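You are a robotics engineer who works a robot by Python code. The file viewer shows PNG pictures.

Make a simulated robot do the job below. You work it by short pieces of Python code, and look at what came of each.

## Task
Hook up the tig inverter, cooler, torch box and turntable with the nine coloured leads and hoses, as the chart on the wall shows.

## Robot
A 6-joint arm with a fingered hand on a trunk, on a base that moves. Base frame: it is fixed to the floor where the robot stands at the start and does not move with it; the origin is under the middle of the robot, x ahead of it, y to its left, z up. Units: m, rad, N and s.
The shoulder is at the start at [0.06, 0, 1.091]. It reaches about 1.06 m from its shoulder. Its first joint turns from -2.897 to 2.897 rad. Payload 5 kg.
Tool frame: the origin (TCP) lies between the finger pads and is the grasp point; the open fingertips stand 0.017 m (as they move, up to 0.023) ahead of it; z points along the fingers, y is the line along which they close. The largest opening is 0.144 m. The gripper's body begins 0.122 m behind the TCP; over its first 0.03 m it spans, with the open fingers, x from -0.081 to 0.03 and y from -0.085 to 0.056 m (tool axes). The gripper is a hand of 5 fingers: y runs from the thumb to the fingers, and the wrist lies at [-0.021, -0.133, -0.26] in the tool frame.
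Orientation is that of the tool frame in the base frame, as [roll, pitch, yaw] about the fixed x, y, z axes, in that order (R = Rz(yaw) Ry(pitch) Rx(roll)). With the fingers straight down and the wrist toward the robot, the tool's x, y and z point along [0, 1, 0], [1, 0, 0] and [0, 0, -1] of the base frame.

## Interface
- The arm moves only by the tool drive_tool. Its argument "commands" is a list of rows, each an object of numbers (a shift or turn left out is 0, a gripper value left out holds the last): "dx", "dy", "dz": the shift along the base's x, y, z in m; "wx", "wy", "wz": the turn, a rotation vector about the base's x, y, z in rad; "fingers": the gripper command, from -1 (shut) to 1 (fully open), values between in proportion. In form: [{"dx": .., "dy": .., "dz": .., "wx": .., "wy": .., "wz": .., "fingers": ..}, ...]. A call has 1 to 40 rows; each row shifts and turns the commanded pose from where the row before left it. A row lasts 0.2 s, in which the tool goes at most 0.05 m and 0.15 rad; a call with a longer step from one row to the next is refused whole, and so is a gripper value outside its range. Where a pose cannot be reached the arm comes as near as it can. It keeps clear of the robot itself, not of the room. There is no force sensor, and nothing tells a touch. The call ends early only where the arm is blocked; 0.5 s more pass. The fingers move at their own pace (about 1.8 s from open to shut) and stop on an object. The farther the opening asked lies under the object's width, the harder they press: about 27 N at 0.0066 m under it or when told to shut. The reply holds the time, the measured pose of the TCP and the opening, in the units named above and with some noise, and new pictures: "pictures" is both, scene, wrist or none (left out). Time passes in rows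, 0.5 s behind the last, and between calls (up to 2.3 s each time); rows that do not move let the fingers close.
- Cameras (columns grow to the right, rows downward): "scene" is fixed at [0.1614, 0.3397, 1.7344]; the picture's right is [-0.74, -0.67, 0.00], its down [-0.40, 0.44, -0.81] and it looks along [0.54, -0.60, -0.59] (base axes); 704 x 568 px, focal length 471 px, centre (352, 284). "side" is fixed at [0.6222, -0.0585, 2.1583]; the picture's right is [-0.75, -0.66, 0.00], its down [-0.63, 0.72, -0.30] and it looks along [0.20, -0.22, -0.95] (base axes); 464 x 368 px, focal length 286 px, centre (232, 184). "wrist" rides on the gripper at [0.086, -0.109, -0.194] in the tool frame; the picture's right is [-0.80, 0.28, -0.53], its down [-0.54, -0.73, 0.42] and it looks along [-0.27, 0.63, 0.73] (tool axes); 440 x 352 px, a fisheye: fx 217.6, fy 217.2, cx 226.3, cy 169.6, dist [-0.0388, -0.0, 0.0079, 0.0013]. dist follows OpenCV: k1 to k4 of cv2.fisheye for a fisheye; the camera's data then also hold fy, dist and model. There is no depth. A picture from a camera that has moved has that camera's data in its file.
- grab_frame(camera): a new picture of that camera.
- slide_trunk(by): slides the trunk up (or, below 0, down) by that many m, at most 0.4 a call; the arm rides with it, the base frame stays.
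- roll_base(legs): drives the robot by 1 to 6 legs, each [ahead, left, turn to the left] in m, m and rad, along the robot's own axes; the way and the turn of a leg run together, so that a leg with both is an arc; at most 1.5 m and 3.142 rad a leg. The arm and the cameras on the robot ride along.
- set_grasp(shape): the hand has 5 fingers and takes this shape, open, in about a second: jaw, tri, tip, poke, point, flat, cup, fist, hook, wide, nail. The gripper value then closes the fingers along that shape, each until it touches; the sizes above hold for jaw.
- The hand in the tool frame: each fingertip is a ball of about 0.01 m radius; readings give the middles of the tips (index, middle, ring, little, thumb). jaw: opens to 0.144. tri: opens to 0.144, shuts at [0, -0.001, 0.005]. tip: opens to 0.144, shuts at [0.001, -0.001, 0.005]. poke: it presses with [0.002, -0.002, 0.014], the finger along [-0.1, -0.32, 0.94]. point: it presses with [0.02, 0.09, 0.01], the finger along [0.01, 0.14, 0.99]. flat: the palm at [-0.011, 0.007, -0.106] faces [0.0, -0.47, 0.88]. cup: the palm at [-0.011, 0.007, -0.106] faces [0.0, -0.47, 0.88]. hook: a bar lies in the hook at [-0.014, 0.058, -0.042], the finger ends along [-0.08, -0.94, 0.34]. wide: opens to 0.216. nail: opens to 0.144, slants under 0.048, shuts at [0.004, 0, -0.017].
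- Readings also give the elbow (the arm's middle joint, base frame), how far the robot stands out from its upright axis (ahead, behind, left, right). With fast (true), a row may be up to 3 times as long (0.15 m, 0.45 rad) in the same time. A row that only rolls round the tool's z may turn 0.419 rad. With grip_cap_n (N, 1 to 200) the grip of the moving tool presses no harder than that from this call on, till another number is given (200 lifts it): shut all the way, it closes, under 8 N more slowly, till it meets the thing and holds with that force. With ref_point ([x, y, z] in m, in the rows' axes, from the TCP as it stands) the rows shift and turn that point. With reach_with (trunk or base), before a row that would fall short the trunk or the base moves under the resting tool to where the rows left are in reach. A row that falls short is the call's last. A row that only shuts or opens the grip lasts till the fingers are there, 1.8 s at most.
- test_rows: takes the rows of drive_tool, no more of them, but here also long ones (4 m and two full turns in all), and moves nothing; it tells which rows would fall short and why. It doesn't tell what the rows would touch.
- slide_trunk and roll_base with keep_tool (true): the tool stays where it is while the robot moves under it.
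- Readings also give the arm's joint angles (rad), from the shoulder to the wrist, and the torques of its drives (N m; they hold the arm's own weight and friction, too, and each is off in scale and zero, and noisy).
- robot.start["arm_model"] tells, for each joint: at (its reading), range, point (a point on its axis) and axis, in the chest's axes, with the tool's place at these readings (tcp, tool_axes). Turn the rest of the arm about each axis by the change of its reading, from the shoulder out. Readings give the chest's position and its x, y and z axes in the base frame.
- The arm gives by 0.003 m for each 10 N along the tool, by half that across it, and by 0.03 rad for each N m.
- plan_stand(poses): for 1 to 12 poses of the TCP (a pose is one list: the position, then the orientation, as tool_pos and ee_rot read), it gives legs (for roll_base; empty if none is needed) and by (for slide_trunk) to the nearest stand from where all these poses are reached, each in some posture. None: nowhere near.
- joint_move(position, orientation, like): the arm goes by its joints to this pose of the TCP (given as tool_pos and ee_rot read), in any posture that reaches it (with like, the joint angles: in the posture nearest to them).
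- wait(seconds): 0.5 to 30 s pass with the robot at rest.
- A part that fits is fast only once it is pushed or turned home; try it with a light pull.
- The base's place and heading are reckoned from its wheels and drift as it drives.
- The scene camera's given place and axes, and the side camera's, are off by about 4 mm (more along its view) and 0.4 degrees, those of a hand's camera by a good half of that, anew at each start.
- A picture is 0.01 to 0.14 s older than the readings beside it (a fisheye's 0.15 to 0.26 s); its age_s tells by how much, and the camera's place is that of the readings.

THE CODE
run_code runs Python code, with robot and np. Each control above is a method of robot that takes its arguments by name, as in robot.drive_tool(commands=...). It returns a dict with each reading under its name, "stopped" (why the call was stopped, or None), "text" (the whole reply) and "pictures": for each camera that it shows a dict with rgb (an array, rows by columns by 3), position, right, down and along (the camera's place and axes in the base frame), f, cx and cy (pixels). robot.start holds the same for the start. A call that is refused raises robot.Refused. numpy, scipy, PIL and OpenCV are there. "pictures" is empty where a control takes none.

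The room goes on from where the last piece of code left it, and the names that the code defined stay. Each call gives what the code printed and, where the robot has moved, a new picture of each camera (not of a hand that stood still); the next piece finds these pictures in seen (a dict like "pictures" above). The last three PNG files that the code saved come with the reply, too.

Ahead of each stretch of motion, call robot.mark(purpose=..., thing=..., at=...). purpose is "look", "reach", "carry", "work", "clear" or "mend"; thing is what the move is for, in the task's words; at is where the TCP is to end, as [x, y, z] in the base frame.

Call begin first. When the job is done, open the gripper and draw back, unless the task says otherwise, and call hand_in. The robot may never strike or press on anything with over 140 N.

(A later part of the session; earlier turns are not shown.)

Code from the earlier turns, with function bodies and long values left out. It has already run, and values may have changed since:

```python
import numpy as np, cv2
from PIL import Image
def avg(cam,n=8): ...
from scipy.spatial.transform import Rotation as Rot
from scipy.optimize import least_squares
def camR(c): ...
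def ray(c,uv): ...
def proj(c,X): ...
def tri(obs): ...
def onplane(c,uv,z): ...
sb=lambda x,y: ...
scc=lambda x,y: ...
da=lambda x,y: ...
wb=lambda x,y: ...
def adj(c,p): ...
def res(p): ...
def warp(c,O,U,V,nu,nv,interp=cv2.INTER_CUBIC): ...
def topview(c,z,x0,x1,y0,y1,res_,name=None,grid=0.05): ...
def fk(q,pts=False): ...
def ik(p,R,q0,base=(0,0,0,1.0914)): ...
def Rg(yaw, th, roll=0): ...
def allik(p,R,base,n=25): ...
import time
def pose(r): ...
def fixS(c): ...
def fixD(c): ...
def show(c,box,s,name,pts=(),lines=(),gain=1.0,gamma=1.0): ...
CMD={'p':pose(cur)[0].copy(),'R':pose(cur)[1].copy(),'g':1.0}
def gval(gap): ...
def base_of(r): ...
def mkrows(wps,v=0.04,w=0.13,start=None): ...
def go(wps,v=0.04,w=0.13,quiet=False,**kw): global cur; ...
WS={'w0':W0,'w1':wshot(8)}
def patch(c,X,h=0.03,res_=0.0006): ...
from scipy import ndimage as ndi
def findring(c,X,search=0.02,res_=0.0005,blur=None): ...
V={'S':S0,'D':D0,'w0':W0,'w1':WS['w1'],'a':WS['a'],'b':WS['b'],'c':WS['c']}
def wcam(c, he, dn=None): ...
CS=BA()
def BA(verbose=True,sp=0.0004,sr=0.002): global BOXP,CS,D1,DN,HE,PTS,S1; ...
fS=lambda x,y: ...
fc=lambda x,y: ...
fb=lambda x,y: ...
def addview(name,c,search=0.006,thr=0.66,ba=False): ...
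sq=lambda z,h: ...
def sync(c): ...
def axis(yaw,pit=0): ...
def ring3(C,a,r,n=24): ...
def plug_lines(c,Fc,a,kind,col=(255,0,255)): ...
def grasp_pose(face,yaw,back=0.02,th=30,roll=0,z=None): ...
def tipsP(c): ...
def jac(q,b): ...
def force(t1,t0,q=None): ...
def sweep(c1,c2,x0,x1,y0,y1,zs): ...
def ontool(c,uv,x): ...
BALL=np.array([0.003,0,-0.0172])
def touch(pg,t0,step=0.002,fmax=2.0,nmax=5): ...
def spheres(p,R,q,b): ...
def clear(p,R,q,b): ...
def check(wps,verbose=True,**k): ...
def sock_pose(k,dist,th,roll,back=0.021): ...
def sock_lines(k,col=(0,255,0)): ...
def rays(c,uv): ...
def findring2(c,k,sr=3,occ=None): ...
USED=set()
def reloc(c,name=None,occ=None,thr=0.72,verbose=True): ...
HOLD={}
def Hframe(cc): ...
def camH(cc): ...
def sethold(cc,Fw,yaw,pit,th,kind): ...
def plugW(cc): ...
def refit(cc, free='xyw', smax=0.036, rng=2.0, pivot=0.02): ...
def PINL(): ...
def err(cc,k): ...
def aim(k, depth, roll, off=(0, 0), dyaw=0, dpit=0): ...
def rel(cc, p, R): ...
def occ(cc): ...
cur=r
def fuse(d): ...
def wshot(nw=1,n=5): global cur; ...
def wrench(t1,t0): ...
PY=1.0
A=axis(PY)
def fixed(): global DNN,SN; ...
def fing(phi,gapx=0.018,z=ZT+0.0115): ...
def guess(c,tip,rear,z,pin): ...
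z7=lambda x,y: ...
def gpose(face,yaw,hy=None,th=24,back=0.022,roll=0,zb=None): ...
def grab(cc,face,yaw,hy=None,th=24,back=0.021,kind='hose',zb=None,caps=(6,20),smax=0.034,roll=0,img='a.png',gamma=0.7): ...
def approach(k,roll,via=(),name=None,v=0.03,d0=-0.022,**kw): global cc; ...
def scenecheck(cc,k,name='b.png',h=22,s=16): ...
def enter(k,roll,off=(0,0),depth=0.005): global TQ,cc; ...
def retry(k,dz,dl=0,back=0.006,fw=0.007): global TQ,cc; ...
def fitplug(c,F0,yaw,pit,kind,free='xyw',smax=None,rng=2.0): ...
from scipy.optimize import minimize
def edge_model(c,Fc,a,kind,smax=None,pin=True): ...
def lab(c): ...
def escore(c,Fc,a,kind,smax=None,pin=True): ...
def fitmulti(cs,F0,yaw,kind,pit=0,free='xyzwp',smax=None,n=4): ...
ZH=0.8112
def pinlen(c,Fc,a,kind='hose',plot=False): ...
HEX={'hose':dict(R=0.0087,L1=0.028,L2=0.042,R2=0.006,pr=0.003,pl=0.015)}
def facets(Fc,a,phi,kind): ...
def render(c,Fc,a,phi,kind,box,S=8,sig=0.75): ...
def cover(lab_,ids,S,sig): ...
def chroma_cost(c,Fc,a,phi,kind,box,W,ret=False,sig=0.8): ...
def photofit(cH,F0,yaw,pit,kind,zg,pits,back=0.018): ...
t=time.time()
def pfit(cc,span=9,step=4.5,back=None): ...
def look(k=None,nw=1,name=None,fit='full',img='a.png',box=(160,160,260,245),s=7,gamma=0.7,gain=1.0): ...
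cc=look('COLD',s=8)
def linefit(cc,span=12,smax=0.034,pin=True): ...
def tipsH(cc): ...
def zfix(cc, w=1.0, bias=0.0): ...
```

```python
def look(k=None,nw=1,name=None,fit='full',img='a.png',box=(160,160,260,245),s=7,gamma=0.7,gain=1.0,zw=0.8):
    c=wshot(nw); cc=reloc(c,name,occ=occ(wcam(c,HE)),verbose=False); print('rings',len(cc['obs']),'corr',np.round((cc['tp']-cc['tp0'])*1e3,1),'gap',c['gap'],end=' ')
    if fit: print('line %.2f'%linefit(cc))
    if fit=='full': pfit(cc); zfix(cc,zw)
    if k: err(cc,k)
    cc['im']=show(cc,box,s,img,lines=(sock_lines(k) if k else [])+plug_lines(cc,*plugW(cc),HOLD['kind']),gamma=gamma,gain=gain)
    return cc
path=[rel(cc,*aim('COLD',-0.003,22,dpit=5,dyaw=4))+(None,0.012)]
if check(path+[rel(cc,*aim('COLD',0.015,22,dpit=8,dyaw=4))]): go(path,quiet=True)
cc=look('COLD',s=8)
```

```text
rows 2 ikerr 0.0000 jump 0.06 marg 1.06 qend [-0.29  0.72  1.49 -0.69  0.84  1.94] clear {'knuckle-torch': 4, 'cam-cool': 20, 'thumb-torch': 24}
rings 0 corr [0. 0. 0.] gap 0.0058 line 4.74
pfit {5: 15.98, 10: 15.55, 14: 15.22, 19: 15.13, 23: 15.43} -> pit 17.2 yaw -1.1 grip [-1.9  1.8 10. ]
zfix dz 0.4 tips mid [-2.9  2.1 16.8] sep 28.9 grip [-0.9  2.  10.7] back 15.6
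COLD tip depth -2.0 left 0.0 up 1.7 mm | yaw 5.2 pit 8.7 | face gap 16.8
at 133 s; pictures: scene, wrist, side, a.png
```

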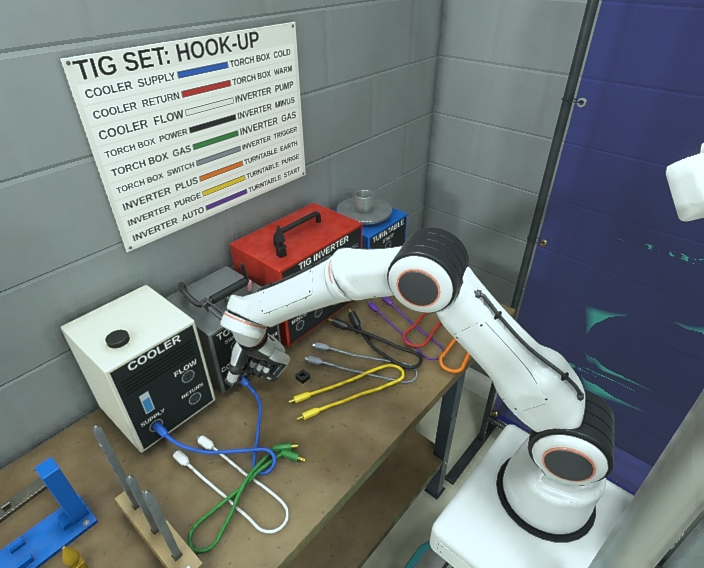

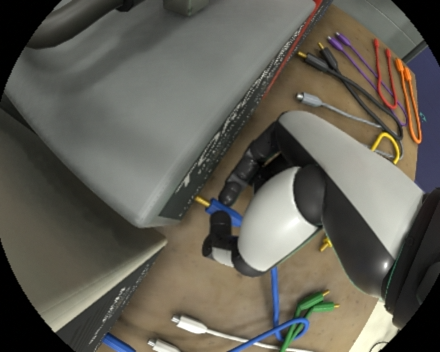

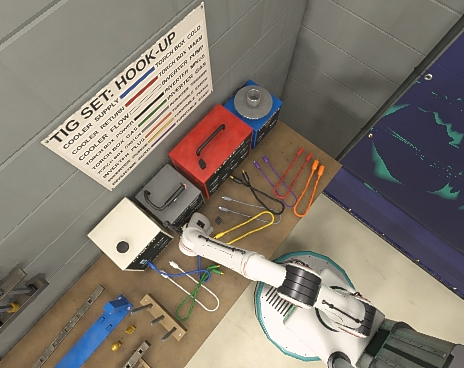

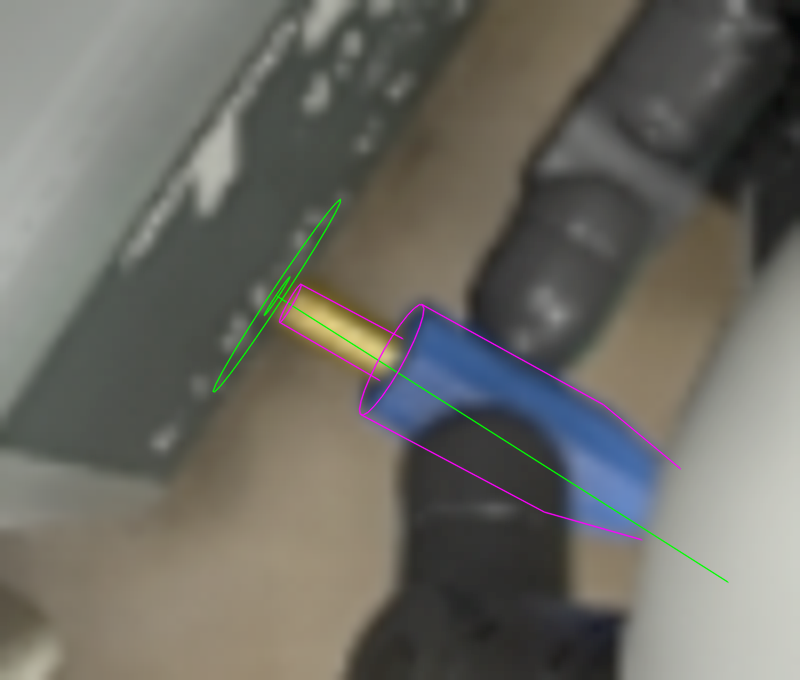

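```python
robot.mark(purpose='work',thing='blue hose plug into torch box COLD',at=aim('COLD',0.015,22)[0].tolist())
TQ=cc['tq']
go([(CMD['p']+A*0.001+[0,0,-0.001],None,None),(CMD['p']+A*0.008+[0,0,-0.001],None,None,0.0035)],quiet=True); print(force(cur['joint torques'],TQ))
cc=look('COLD',fit=None,s=8); print(force(cc['tq'],TQ))
```

```text
[-1.5 -0.3 -2.9]
rings 0 corr [0. 0. 0.] gap 0.0033 COLD tip depth 4.7 left -1.4 up -2.2 mm | yaw 5.0 pit 8.5 | face gap 10.1
[-4.3 -1.8 -2.7]
at 135 s; pictures: scene, wrist, side, a.png
```

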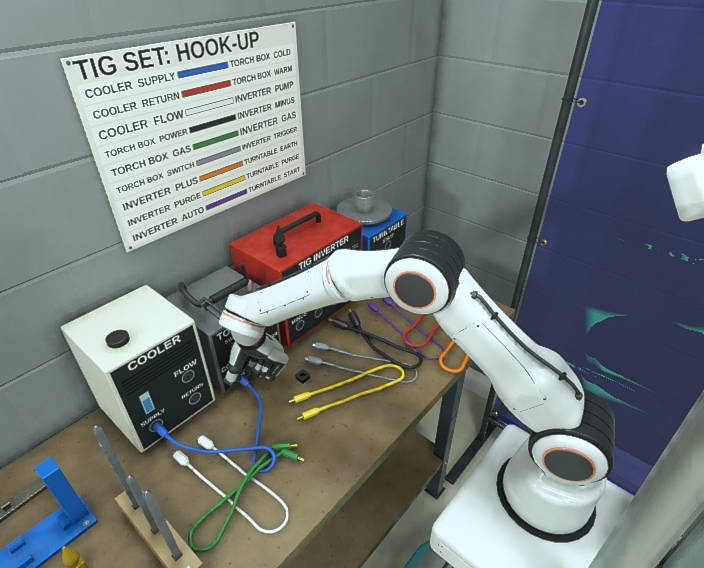

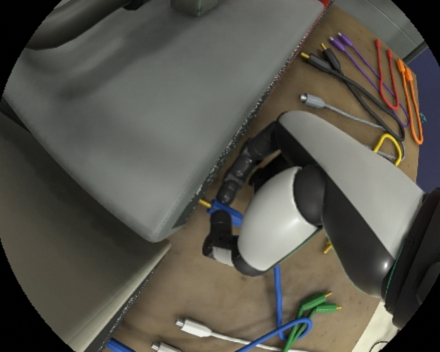

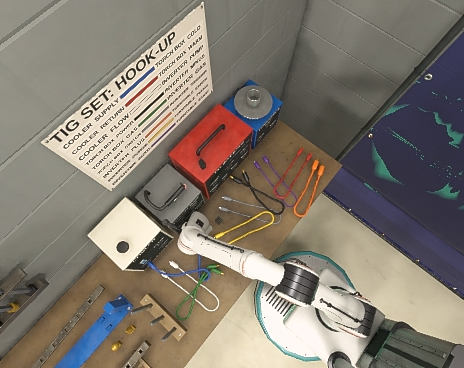

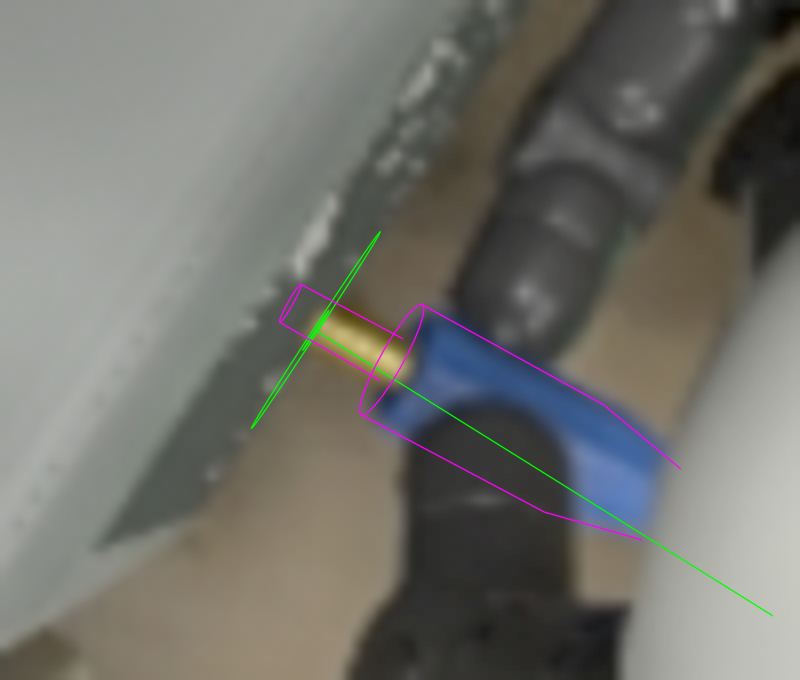

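```python
L=np.array([-A[1],A[0],0])
go([(CMD['p']+A*0.003+L*0.003+[0,0,0.005],None,None,0.003)],quiet=True,grip_cap_n=14); print(force(cur['joint torques'],TQ))
cc=look('COLD',fit=None,s=8); print(force(cc['tq'],TQ),cc['tips'][[0,4]])
```

```text
[-3.1 -3.1 -4.3]
rings 0 corr [0. 0. 0.] gap 0.0044 COLD tip depth 7.8 left 2.4 up 3.6 mm | yaw 5.0 pit 8.5 | face gap 7.0
[-2.4 -2.9 -3.2] [[ 0.0044  0.0117 -0.0153]
 [ 0.0052 -0.0159 -0.0186]]
at 137 s; pictures: scene, wrist, side, a.png
```

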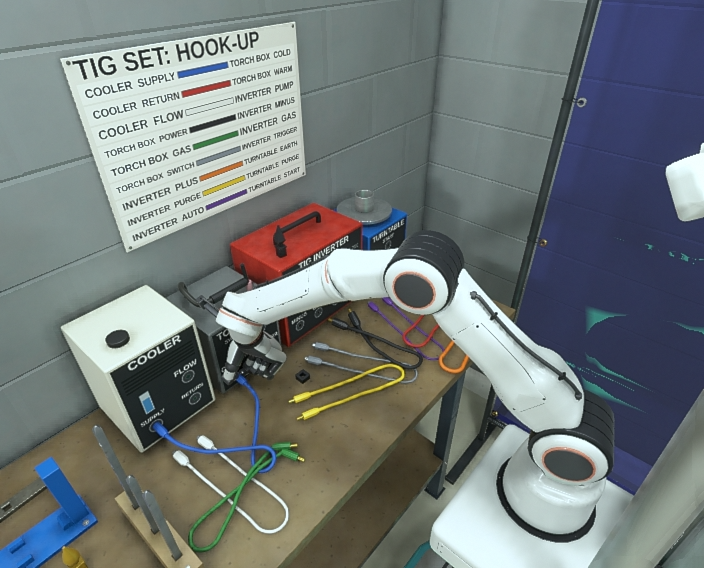

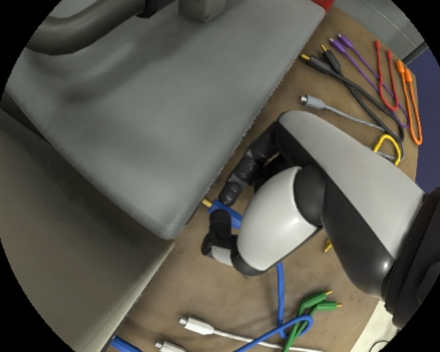

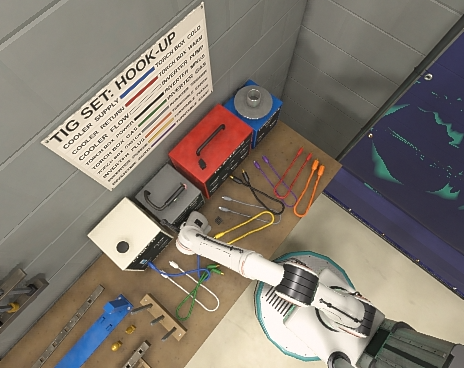

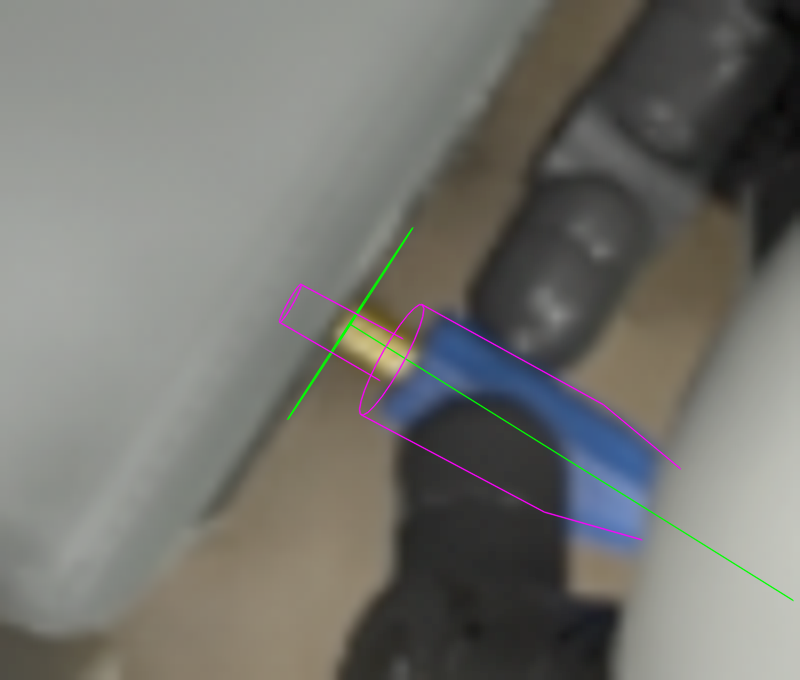

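```python
for i in range(2):
    go([(CMD['p']+A*0.0035+[0,0,-0.001],None,None)],quiet=True,grip_cap_n=20); print(force(cur['joint torques'],TQ),cur['finger_gap'])
cc=look('COLD',fit=None,s=8); print(force(cc['tq'],TQ),cc['tips'][[0,4]]); scenecheck(cc,'COLD')
```

```text
[-4.3 -1.6 -2.5] 0.0039
[-9.4 -1.8  0.2] 0.0039
rings 0 corr [0. 0. 0.] gap 0.0039 COLD tip depth 12.0 left 2.2 up 3.5 mm | yaw 4.9 pit 8.6 | face gap 2.8
[-9.5 -1.2  0.2] [[ 0.004   0.0116 -0.0141]
 [ 0.0045 -0.0149 -0.0182]]
at 139 s; pictures: scene, wrist, side, a.png, b.png
```

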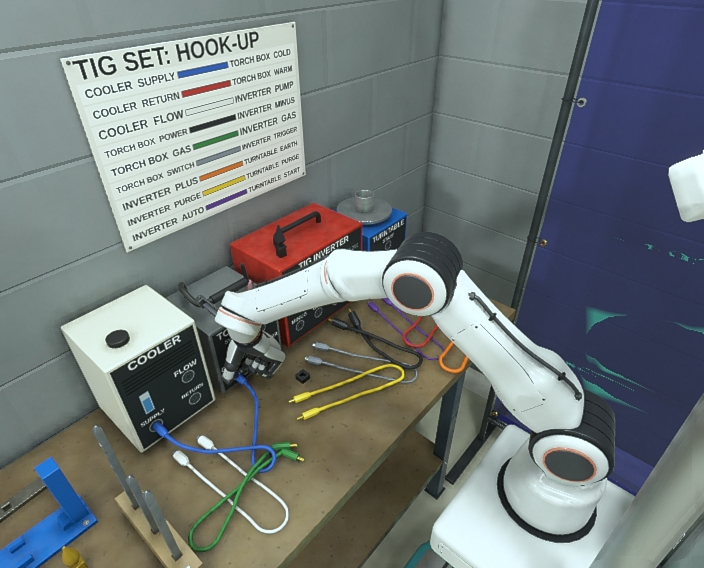

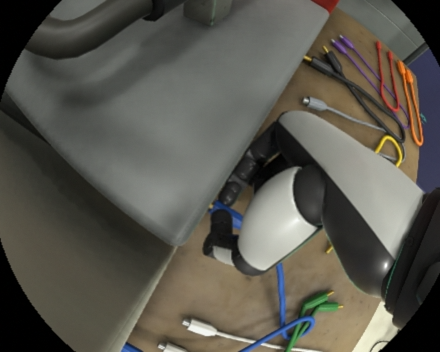

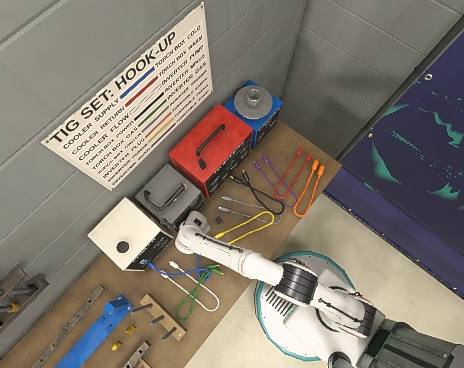

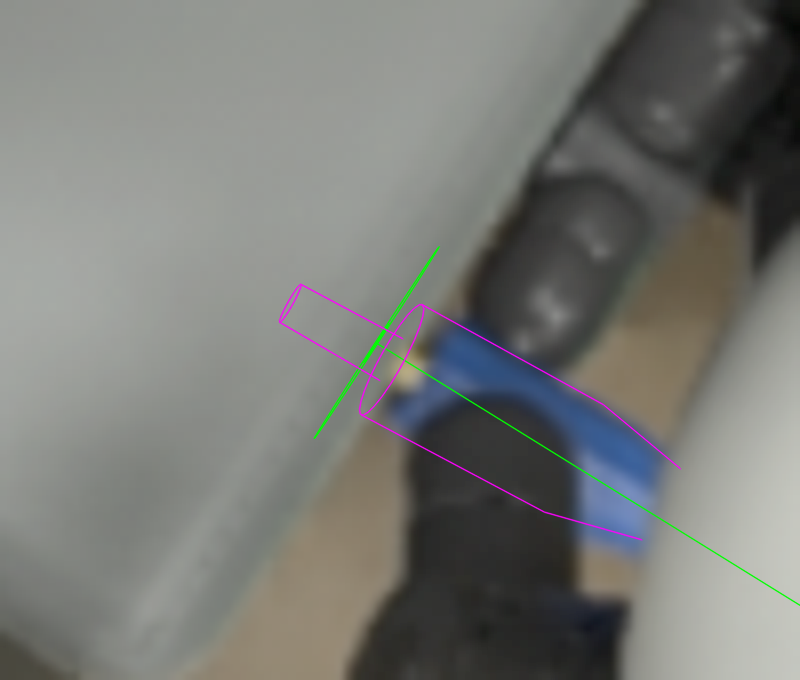

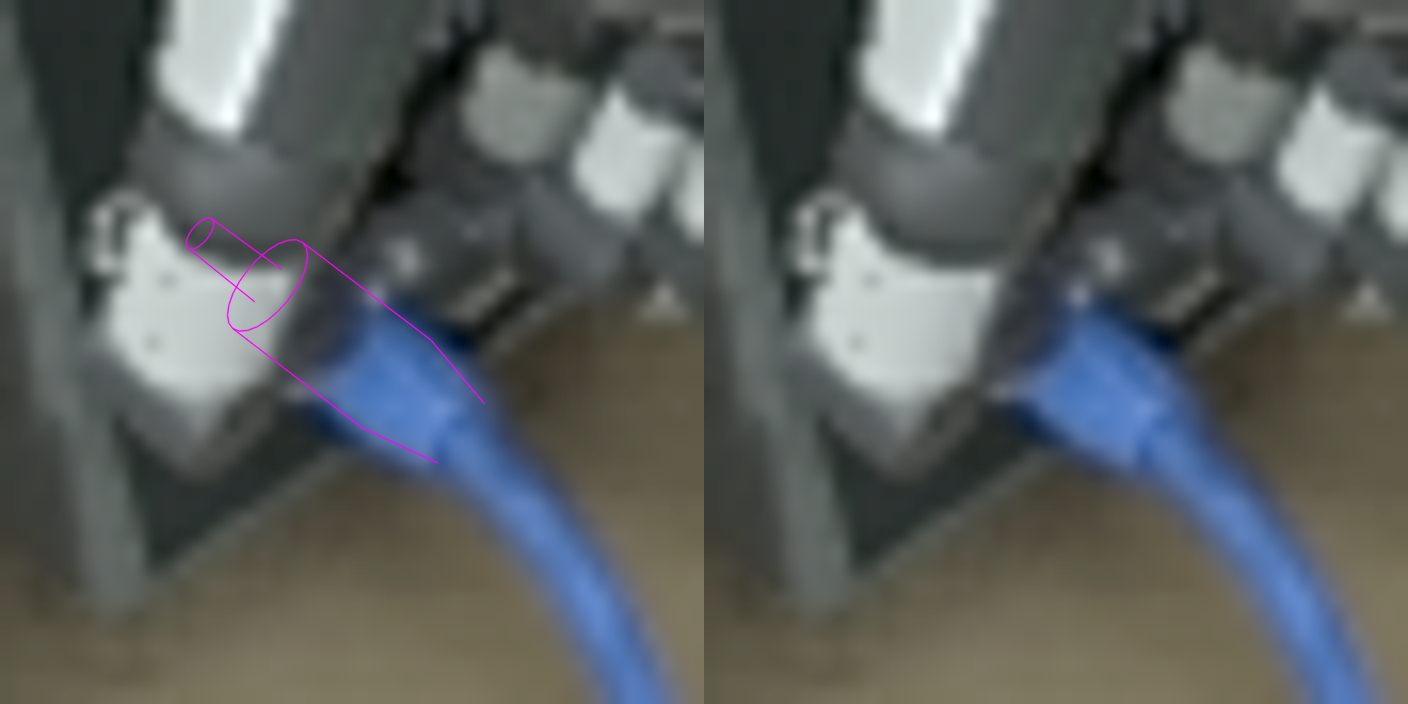

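```python
def turn_about_grip(dyaw,dpit,fwd=0):
    Q=Rot.from_euler('ZY',[dyaw,-dpit],degrees=True).as_matrix(); g=CMD['p']+CMD['R']@BALL; R=Q@CMD['R']
    return g+A*fwd-R@BALL,R
go([turn_about_grip(-4,7,0.001)],w=0.05,quiet=True); print(force(cur['joint torques'],TQ),cur['finger_gap'])
def push(n,step=0.003,fmax=19):
    x0=None
    for i in range(n):
        go([(CMD['p']+A*step,None,None)],quiet=True); f=force(cur['joint torques'],TQ); print(f,'x %.4f'%cur['tool_pos'][0],'gap',cur['finger_gap'])
        if f[0]<-fmax: break
push(3)
cc=look('COLD',fit=None,s=8); print(force(cc['tq'],TQ),cc['tips'][[0,4]])
```

```text
[-11.9  -0.8   0.9] 0.0041
[-16.3   0.5   2.9] x 0.9264 gap 0.0045
[-16.6   0.8   0.7] x 0.9299 gap 0.0053
[-21.3  -0.6   2.3] x 0.9302 gap 0.0053
rings 1 corr [-0.5  0.6  0.2] gap 0.0053 COLD tip depth 19.0 left 0.1 up 6.5 mm | yaw 0.6 pit 15.5 | face gap -4.6
[-20.3   0.    1.2] [[ 0.0044  0.0117 -0.015 ]
 [ 0.0009 -0.0157 -0.0192]]
at 142 s; pictures: scene, wrist, side, a.png
```

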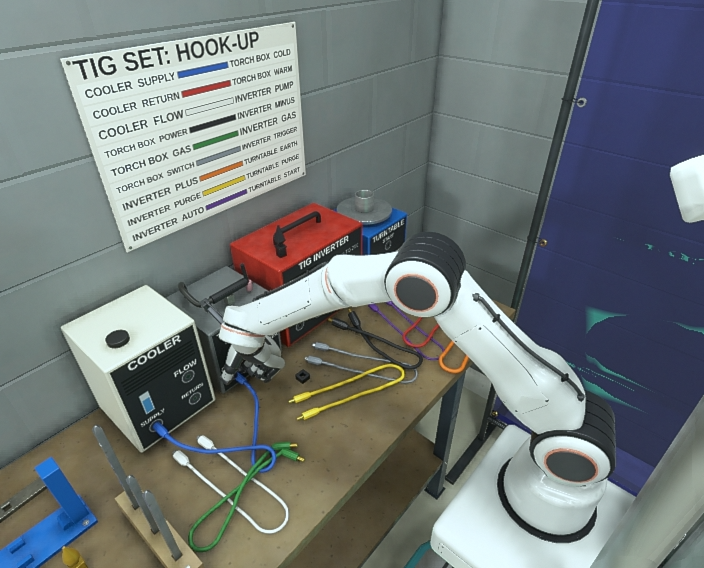

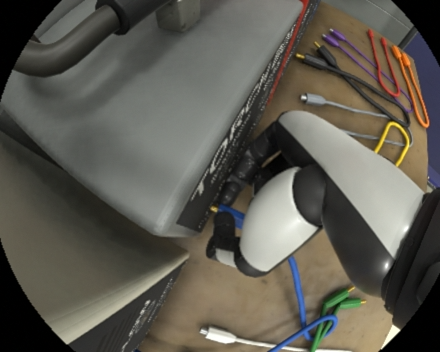

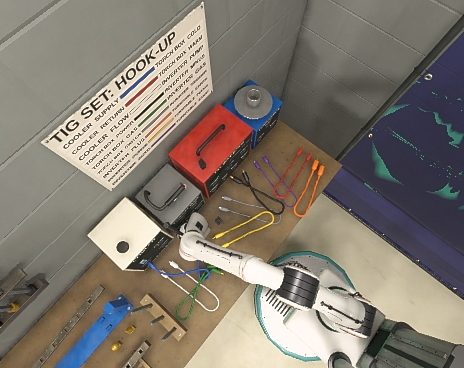

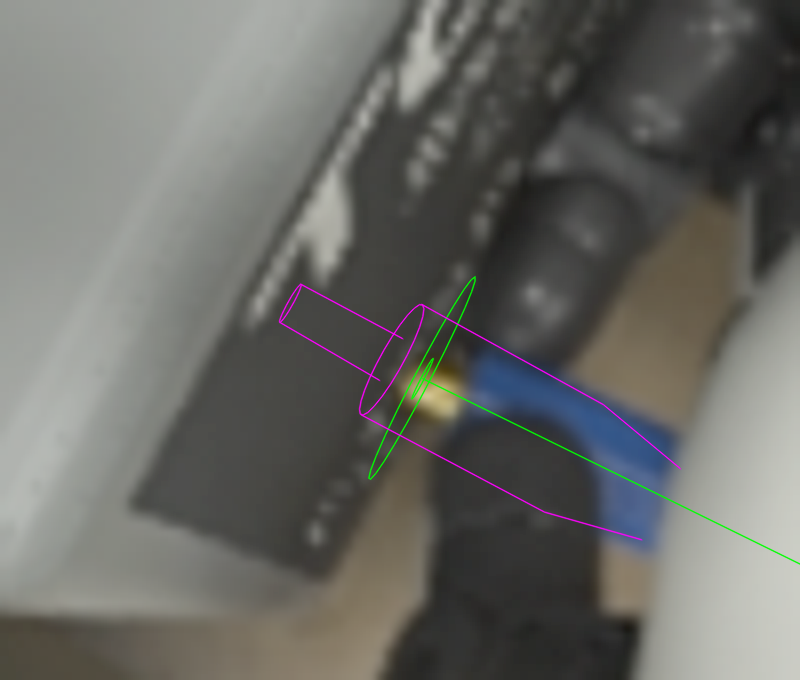

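```python
robot.mark(purpose='mend',thing='blue hose plug in COLD, grip further back',at=[0.915,-0.058,0.845])
go([(CMD['p']-A*0.009,None,None,0.005)],quiet=True); print(force(cur['joint torques'],TQ))
go([(None,None,0.026)],quiet=True)
cc=look('COLD',fit=None,s=8); print(force(cc['tq'],TQ),cc['tp']+cc['tR']@BALL-PTS['COLD'])
```

```text
[-3.5  1.  -0.5]
rings 2 corr [-0.3  0.5  0.8] gap 0.0278 COLD tip depth 18.6 left -0.3 up 7.1 mm | yaw 1.3 pit 15.8 | face gap -4.2
[-0.4 -0.8  0.2] [-0.0134 -0.0057  0.0039]
at 145 s; pictures: scene, wrist, side, a.png
```

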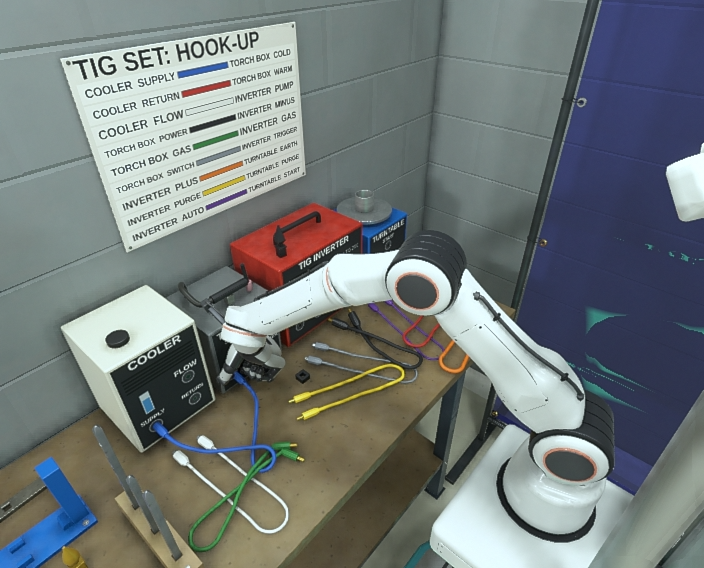

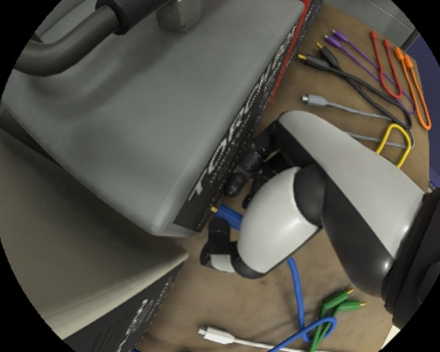

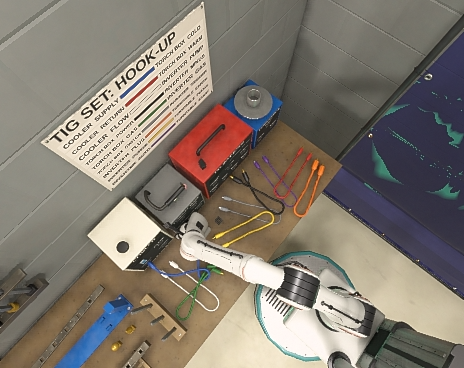

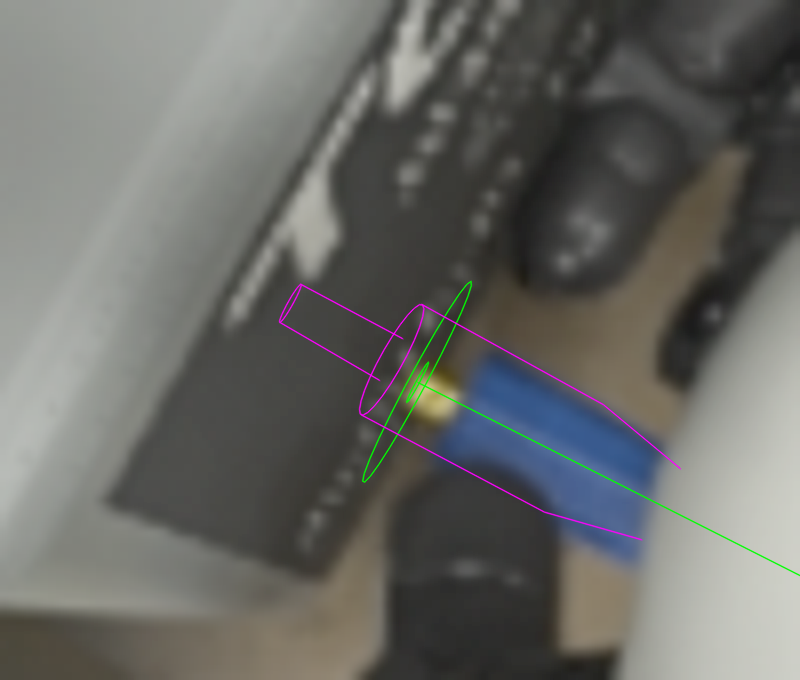

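```python
BALLC=np.array([0.004,-0.002,-0.0168])
def regrip(k,gap,th=20,roll=20,back=0.023,dz=-0.001,dl=0.0,cap=20):
    global cc,TQ
    R=Rg(PY,th,roll); g=PTS[k]-A*(gap+back)+[0,0,dz]+L*dl
    go([rel(cc,g-R@BALLC,R)+(None,0.008)],quiet=True)
    c=wshot(); cc=reloc(c,verbose=False); e=g-(cc['tp']+cc['tR']@BALLC); print('regrip err',e)
    if np.linalg.norm(e[1:])>0.0012: go([(CMD['p']+e,None,None)],quiet=True)
    go([(None,None,-1)],grip_cap_n=cap,quiet=True); cur_=robot.wait(seconds=0.5); TQ=np.array(cur_['joint torques'])
regrip('COLD',0.006)
robot.mark(purpose='work',thing='blue hose plug into torch box COLD',at=[0.925,-0.058,0.845])
push(5,fmax=17)
cc=look('COLD',fit=None,s=8); print(force(cc['tq'],TQ),cc['tips'][[0,4]])
```

```text
regrip err [ 0.0011 -0.     -0.0007]
[-6.4 -1.1  1.2] x 0.9119 gap 0.0097
[-10.1   0.    1.7] x 0.9134 gap 0.01
[-12.9  -0.9   1.8] x 0.9157 gap 0.0102
[-14.5  -1.    2.6] x 0.9182 gap 0.0102
[-17.5  -2.3   5. ] x 0.9191 gap 0.0103
rings 0 corr [0. 0. 0.] gap 0.0103 COLD tip depth 9.9 left -0.6 up 2.0 mm | yaw -5.9 pit 12.2 | face gap 4.7
[-16.6  -1.9   4.3] [[ 0.0053  0.0127 -0.0169]
 [ 0.0009 -0.0155 -0.0187]]
at 151 s; pictures: scene, wrist, side, a.png
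```

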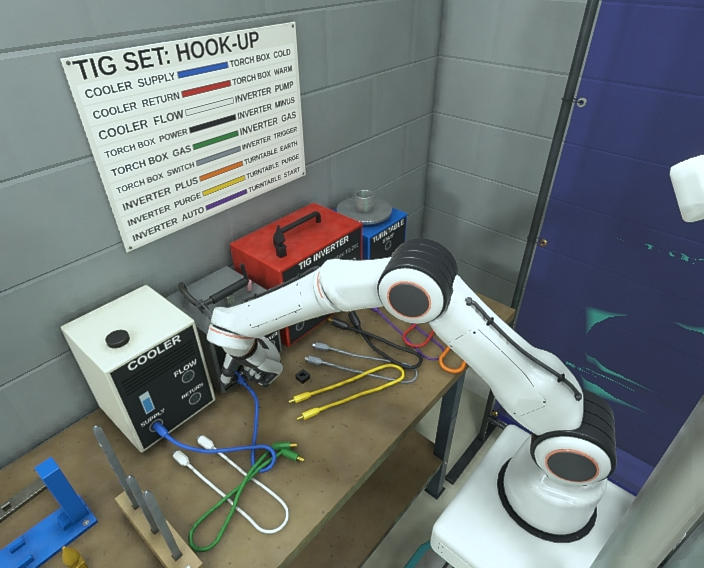

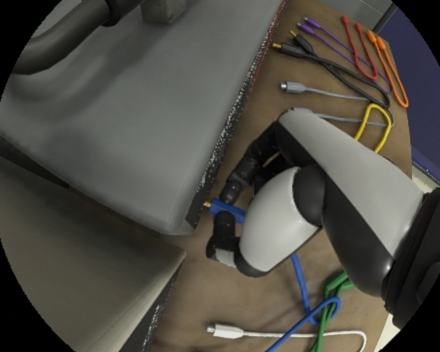

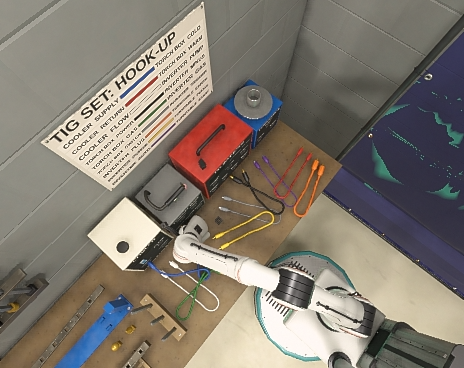

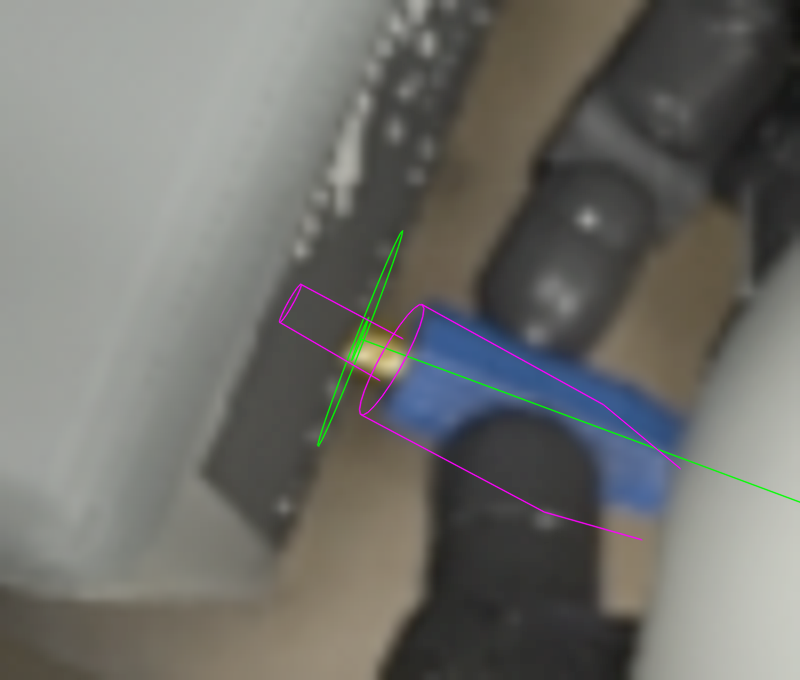

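```python
go([(CMD['p']+[0,-0.001,0.002],None,None)],quiet=True,grip_cap_n=200); print(force(cur['joint torques'],TQ))
push(3,fmax=24)
cc=look('COLD',fit=None,s=8); print(force(cc['tq'],TQ),cc['tips'][[0,4]])
```

```text
[-15.7   0.9   3.1]
[-17.6  -0.2   2.4] x 0.9227 gap 0.0091
[-12.1  -0.2   1.6] x 0.9279 gap 0.0093
[-18.2  -0.3   1.4] x 0.9270 gap 0.0093
rings 0 corr [0. 0. 0.] gap 0.0093 COLD tip depth 17.1 left -2.8 up 2.3 mm | yaw -6.1 pit 12.0 | face gap -2.5
[-17.6   0.5   0.8] [[ 0.0048  0.0126 -0.0174]
 [ 0.0011 -0.0162 -0.0185]]
at 154 s; pictures: scene, wrist, side, a.png
```

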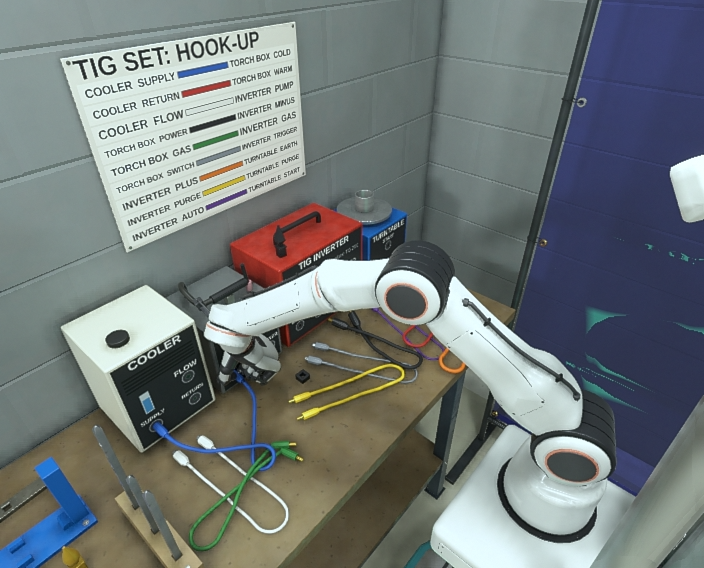

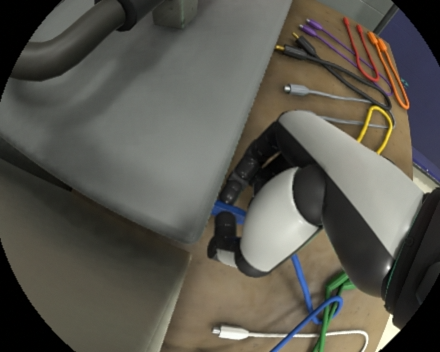

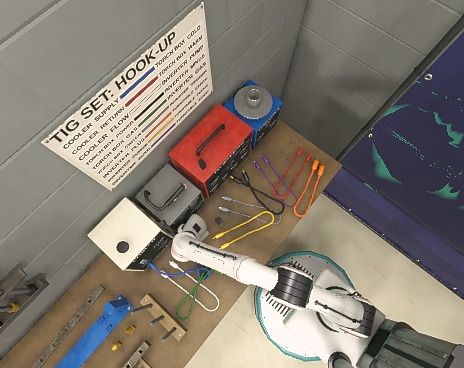

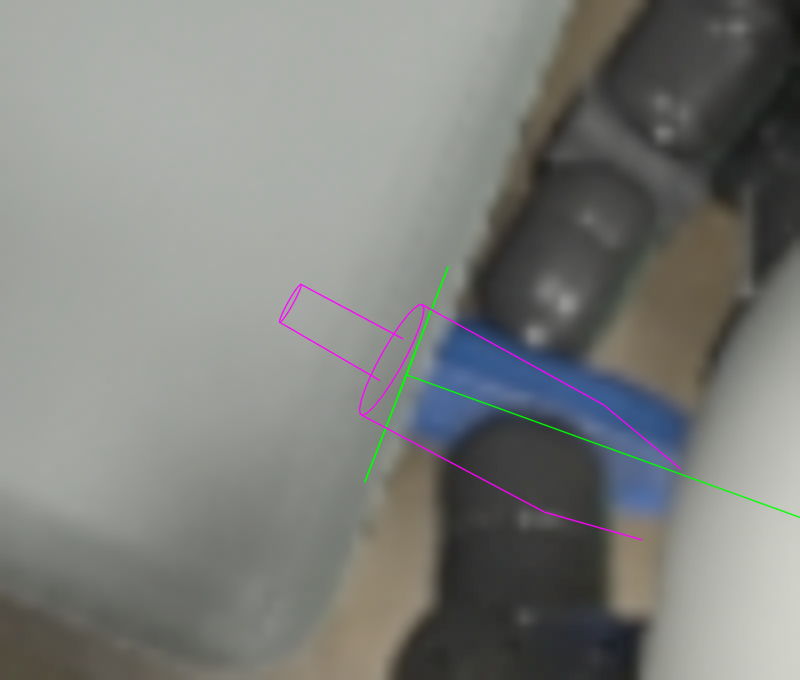

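```python
def release(k,pull=0.013,gap=0.026,up=0.035):
    x0=cur['tool_pos'][0]
    go([(CMD['p']-A*pull,None,None,0.0045)],quiet=True); print('pull',force(cur['joint torques'],TQ),'moved %.1f'%((cur['tool_pos'][0]-x0)*1e3))
    robot.mark(purpose='clear',thing='plug in '+k,at=(CMD['p']-CMD['R'][:,2]*up).tolist())
    go([(None,None,gap)],quiet=True)
    go([(CMD['p']-CMD['R'][:,2]*up-A*0.008,None,None,0.02)],quiet=True); USED.add(k)
def seated(c,k,kind,name='a.png',s=9,h=32):
    u=proj(c,PTS[k]-A*0.02); return show(c,(u[0]-h,u[1]-h,u[0]+h,u[1]+h),s,name,lines=plug_lines(c,PTS[k],A,kind),gamma=0.7)
release('COLD')
path=[((0.80,-0.2,0.98),Rg(0,26,8),0.03)]
if check(path): go(path)
c=wshot(); cc=reloc(c,'q'); fixed()
a=seated(cc,'COLD','hose',None) if proj(cc,PTS['COLD'])[1]<345 else np.zeros((576,576,3),np.uint8)
Image.fromarray(np.hstack([a,seated(SN,'COLD','hose',None,18,16),seated(SN,'SUPPLY','hose',None,18,16)])).save('a.png')
```

```text
pull [ 3.7 -0.7  1.7] moved -1.1
rows 5 ikerr 0.0000 jump 0.11 marg 0.56 qend [-0.29  0.2   2.   -1.11  1.06  2.29] clear {}
t159.2 tcp [ 0.7996 -0.1998  0.9775] err mm [-0.4  0.2 -2.5] rot [-0.1  0.   0. ] gap 0.0304 q [-0.29  0.2   2.   -1.11  1.06  2.29]
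reloc [ 1.1  0.9 -0.1  0.9 -0.2 -0.6] RETURN:0.97(0.0,0.1) WARM:0.89(-0.0,-0.0) POWER:0.89(0.0,-0.1) SWITCH:0.98(0.0,0.0) TGAS:0.96(0.1,-0.0) MINUS:0.81(-0.1,-0.0) PUMP:0.90(0.0,-0.0) TRIGGER:0.82(0.0,0.0)
at 160 s; pictures: scene, wrist, side, a.png
```

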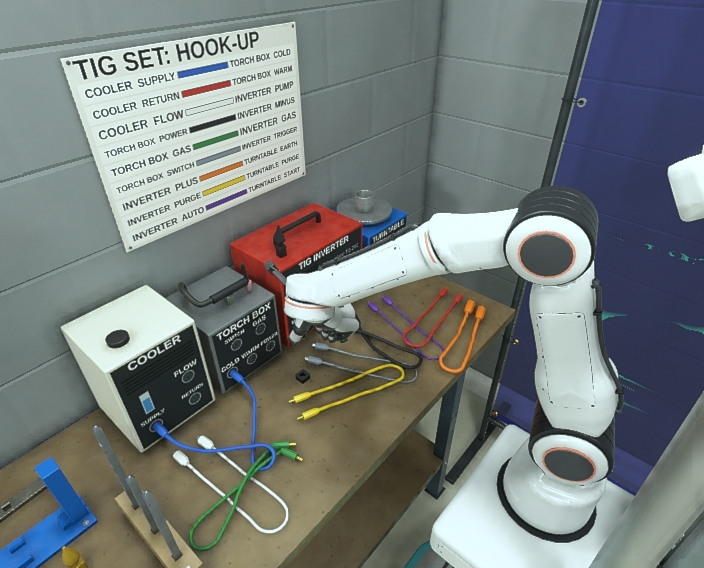

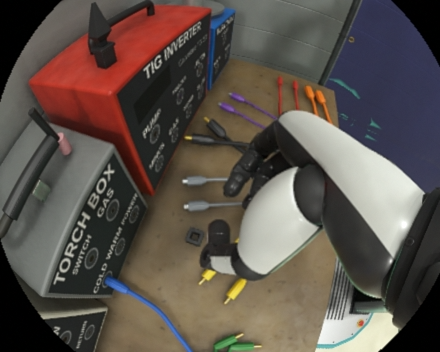

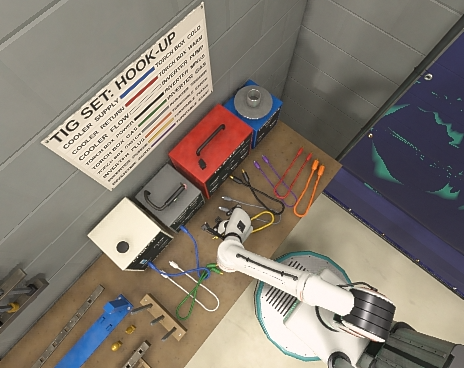

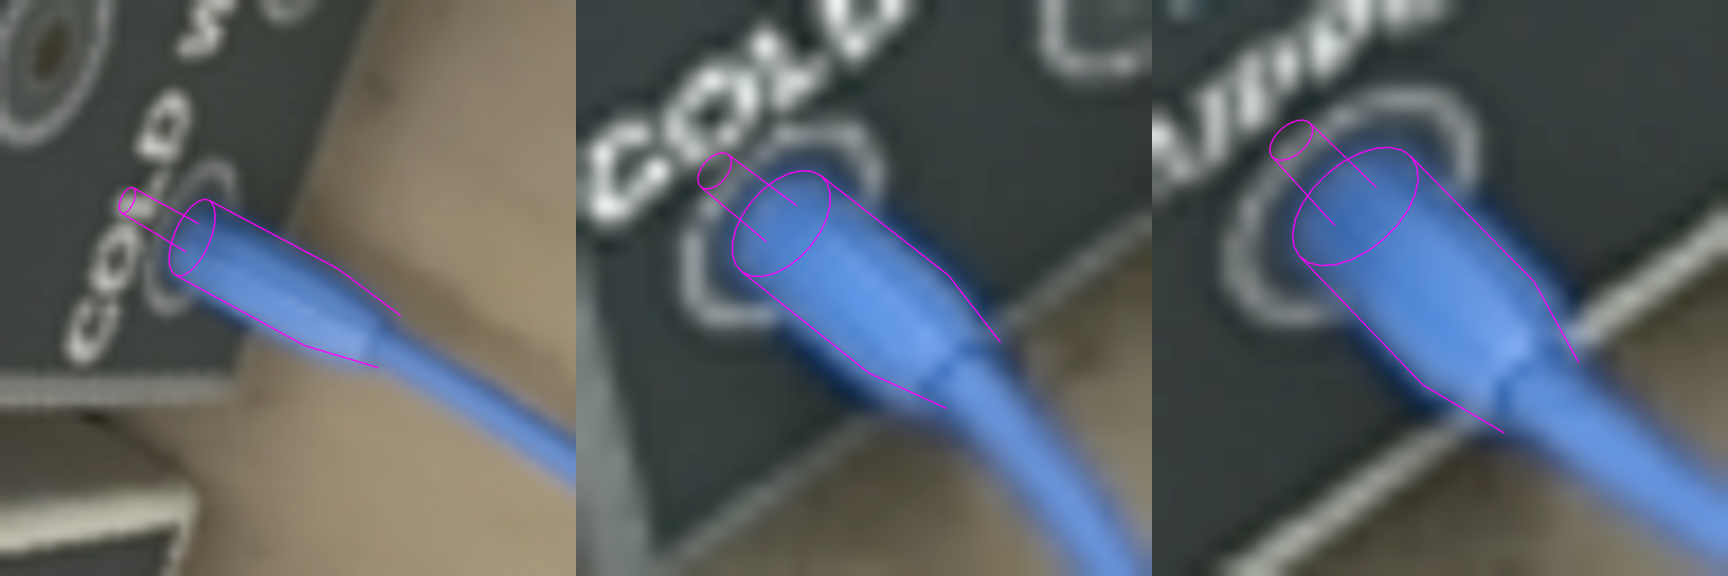

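```python
def spheres(p,R,q,b):
    Rb=Rot.from_euler('z',b[2]).as_matrix(); pts=fk(q,True)[2]@Rb.T+[b[0],b[1],b[3]]
    S=[('cam',p+R@[0.090,-0.116,-0.203],0.019),('stalk',p+R@[0.04,-0.105,-0.2],0.012),('flange',p+R@[-0.021,-0.091,-0.204],0.036),('w2',p+R@[-0.021,-0.133,-0.26],0.046),('w1',pts[5],0.048),('thumb',p+R@[0,-0.055,-0.09],0.025),('knuckle',p+R@[0.012,0.045,-0.11],0.02)]
    for t in (0.2,0.4,0.6,0.8,1.0): S.append(('fore',pts[5]+t*(pts[4]-pts[5]),0.045))
    return S
_clear=clear
POSTS={'finial':(np.array([0.993,-0.294,1.165]),0.016),'torchcap':(np.array([1.0,-0.182,1.1]),0.012),'torchbody':(np.array([1.0,-0.11,1.06]),0.015),'torchbody2':(np.array([1.0,-0.06,1.06]),0.015),'plate':(np.array([1.045,-0.69,1.035]),0.09)}
def clear(p,R,q,b):
    out=_clear(p,R,q,b)
    for n,X,r in spheres(p,R,q,b):
        for k,(t,rr) in POSTS.items():
            d=np.hypot(max(np.hypot(*(X-t)[:2])-rr,0),max(X[2]-t[2],0))-r; out[n+'-'+k]=min(out.get(n+'-'+k,9),d)
    return out
c=WS['g2']
for nm,uv,x in [('idx DIP',(235,176),0.006),('idx PIP',(247,164),0.008),('idx mid',(263,143),0.01),('thumb IP',(217,250),0.003),('thumb MCP',(247,254),0.0)]: print(nm,ontool(c,uv,x))
a=topview(CS['w1'],ZH,0.54,0.82,-0.82,-0.44,0.0005,None,0.02); b=topview(SN,ZH,0.54,0.82,-0.82,-0.44,0.0005,None,0.02)
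Image.fromarray(np.hstack([a,b])).save('a.png')
for hy,th in[(-83,20),(-75,20),(-83,24)]:
    pg,R=gpose([0.762,-0.762,ZH],-83,hy,th,0.021,-2.5); print(hy,th,end=' ')
    check([((0.76,-0.5,0.97),Rg(-35,24)),(pg+[0,0.03,0.08],R),(pg,R)])
```

```text
idx DIP [ 0.006   0.0433 -0.017 ]
idx PIP [ 0.008   0.0461 -0.0412]
idx mid [ 0.01    0.0595 -0.0663]
thumb IP [ 0.003  -0.0488 -0.0277]
thumb MCP [ 0.     -0.0569 -0.0706]
-83 20 rows 18 ikerr 0.0002 jump 0.33 marg 0.17 qend [ 0.53  1.55  0.21 -1.45  2.22  1.81] clear {'w1-tt': 13, 'w2-tt': 15, 'w1-inv': 21, 'w2-inv': 23}
-75 20 rows 17 ikerr 0.0000 jump 0.27 marg 0.56 qend [ 0.53  1.28  0.71 -1.27  1.84  2.07] clear {}
-83 24 rows 18 ikerr 0.0000 jump 0.29 marg 0.46 qend [ 0.52  1.4   0.5  -1.36  2.02  2.06] clear {'w1-tt': 14, 'w2-tt': 16, 'w1-inv': 17, 'w2-inv': 19}
at 160 s; pictures: a.png
```

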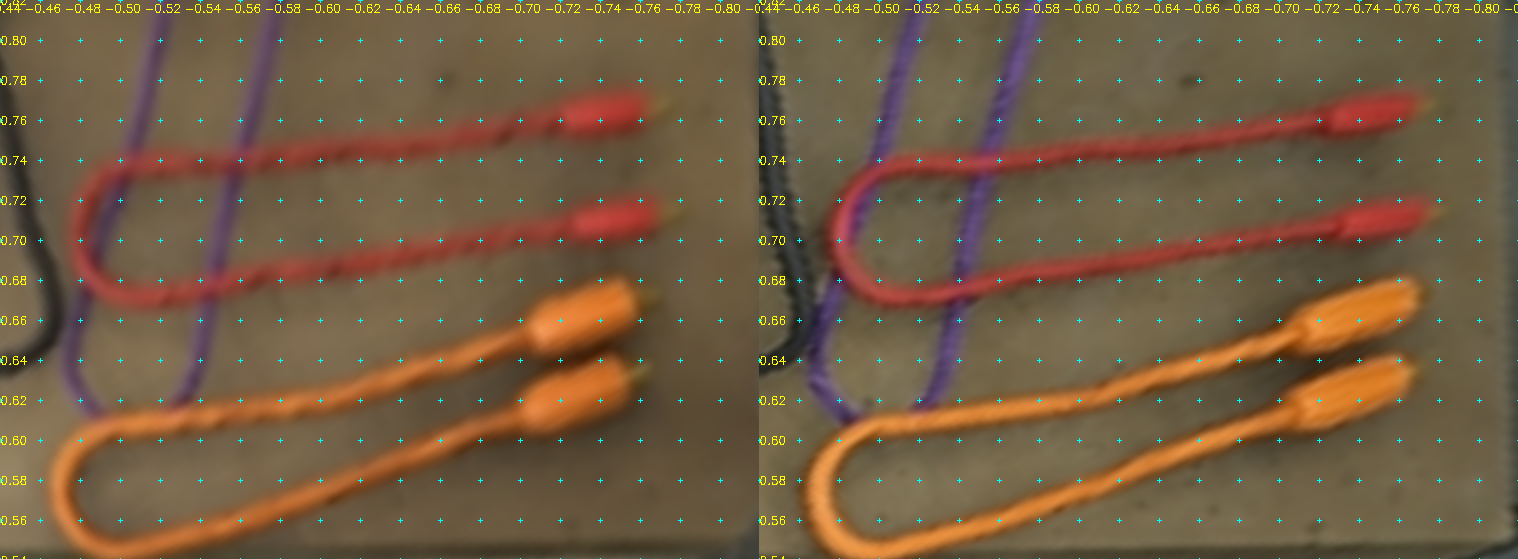

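```python
a=topview(SN,0.812,0.52,0.82,-0.16,0.27,0.0005,None,0.02); b=topview(DNN,0.812,0.52,0.82,-0.16,0.27,0.0005,None,0.02)
Image.fromarray(np.hstack([a,b])).save('a.png')
a=show(SN,(230,425,320,495),9,None); b=topview(cc,0.812,0.62,0.746,-0.10,0.04,0.0002,None,0.01)
Image.fromarray(np.hstack([a,b[:630]])).save('b.png')
```

```text
at 160 s; pictures: a.png, b.png
```

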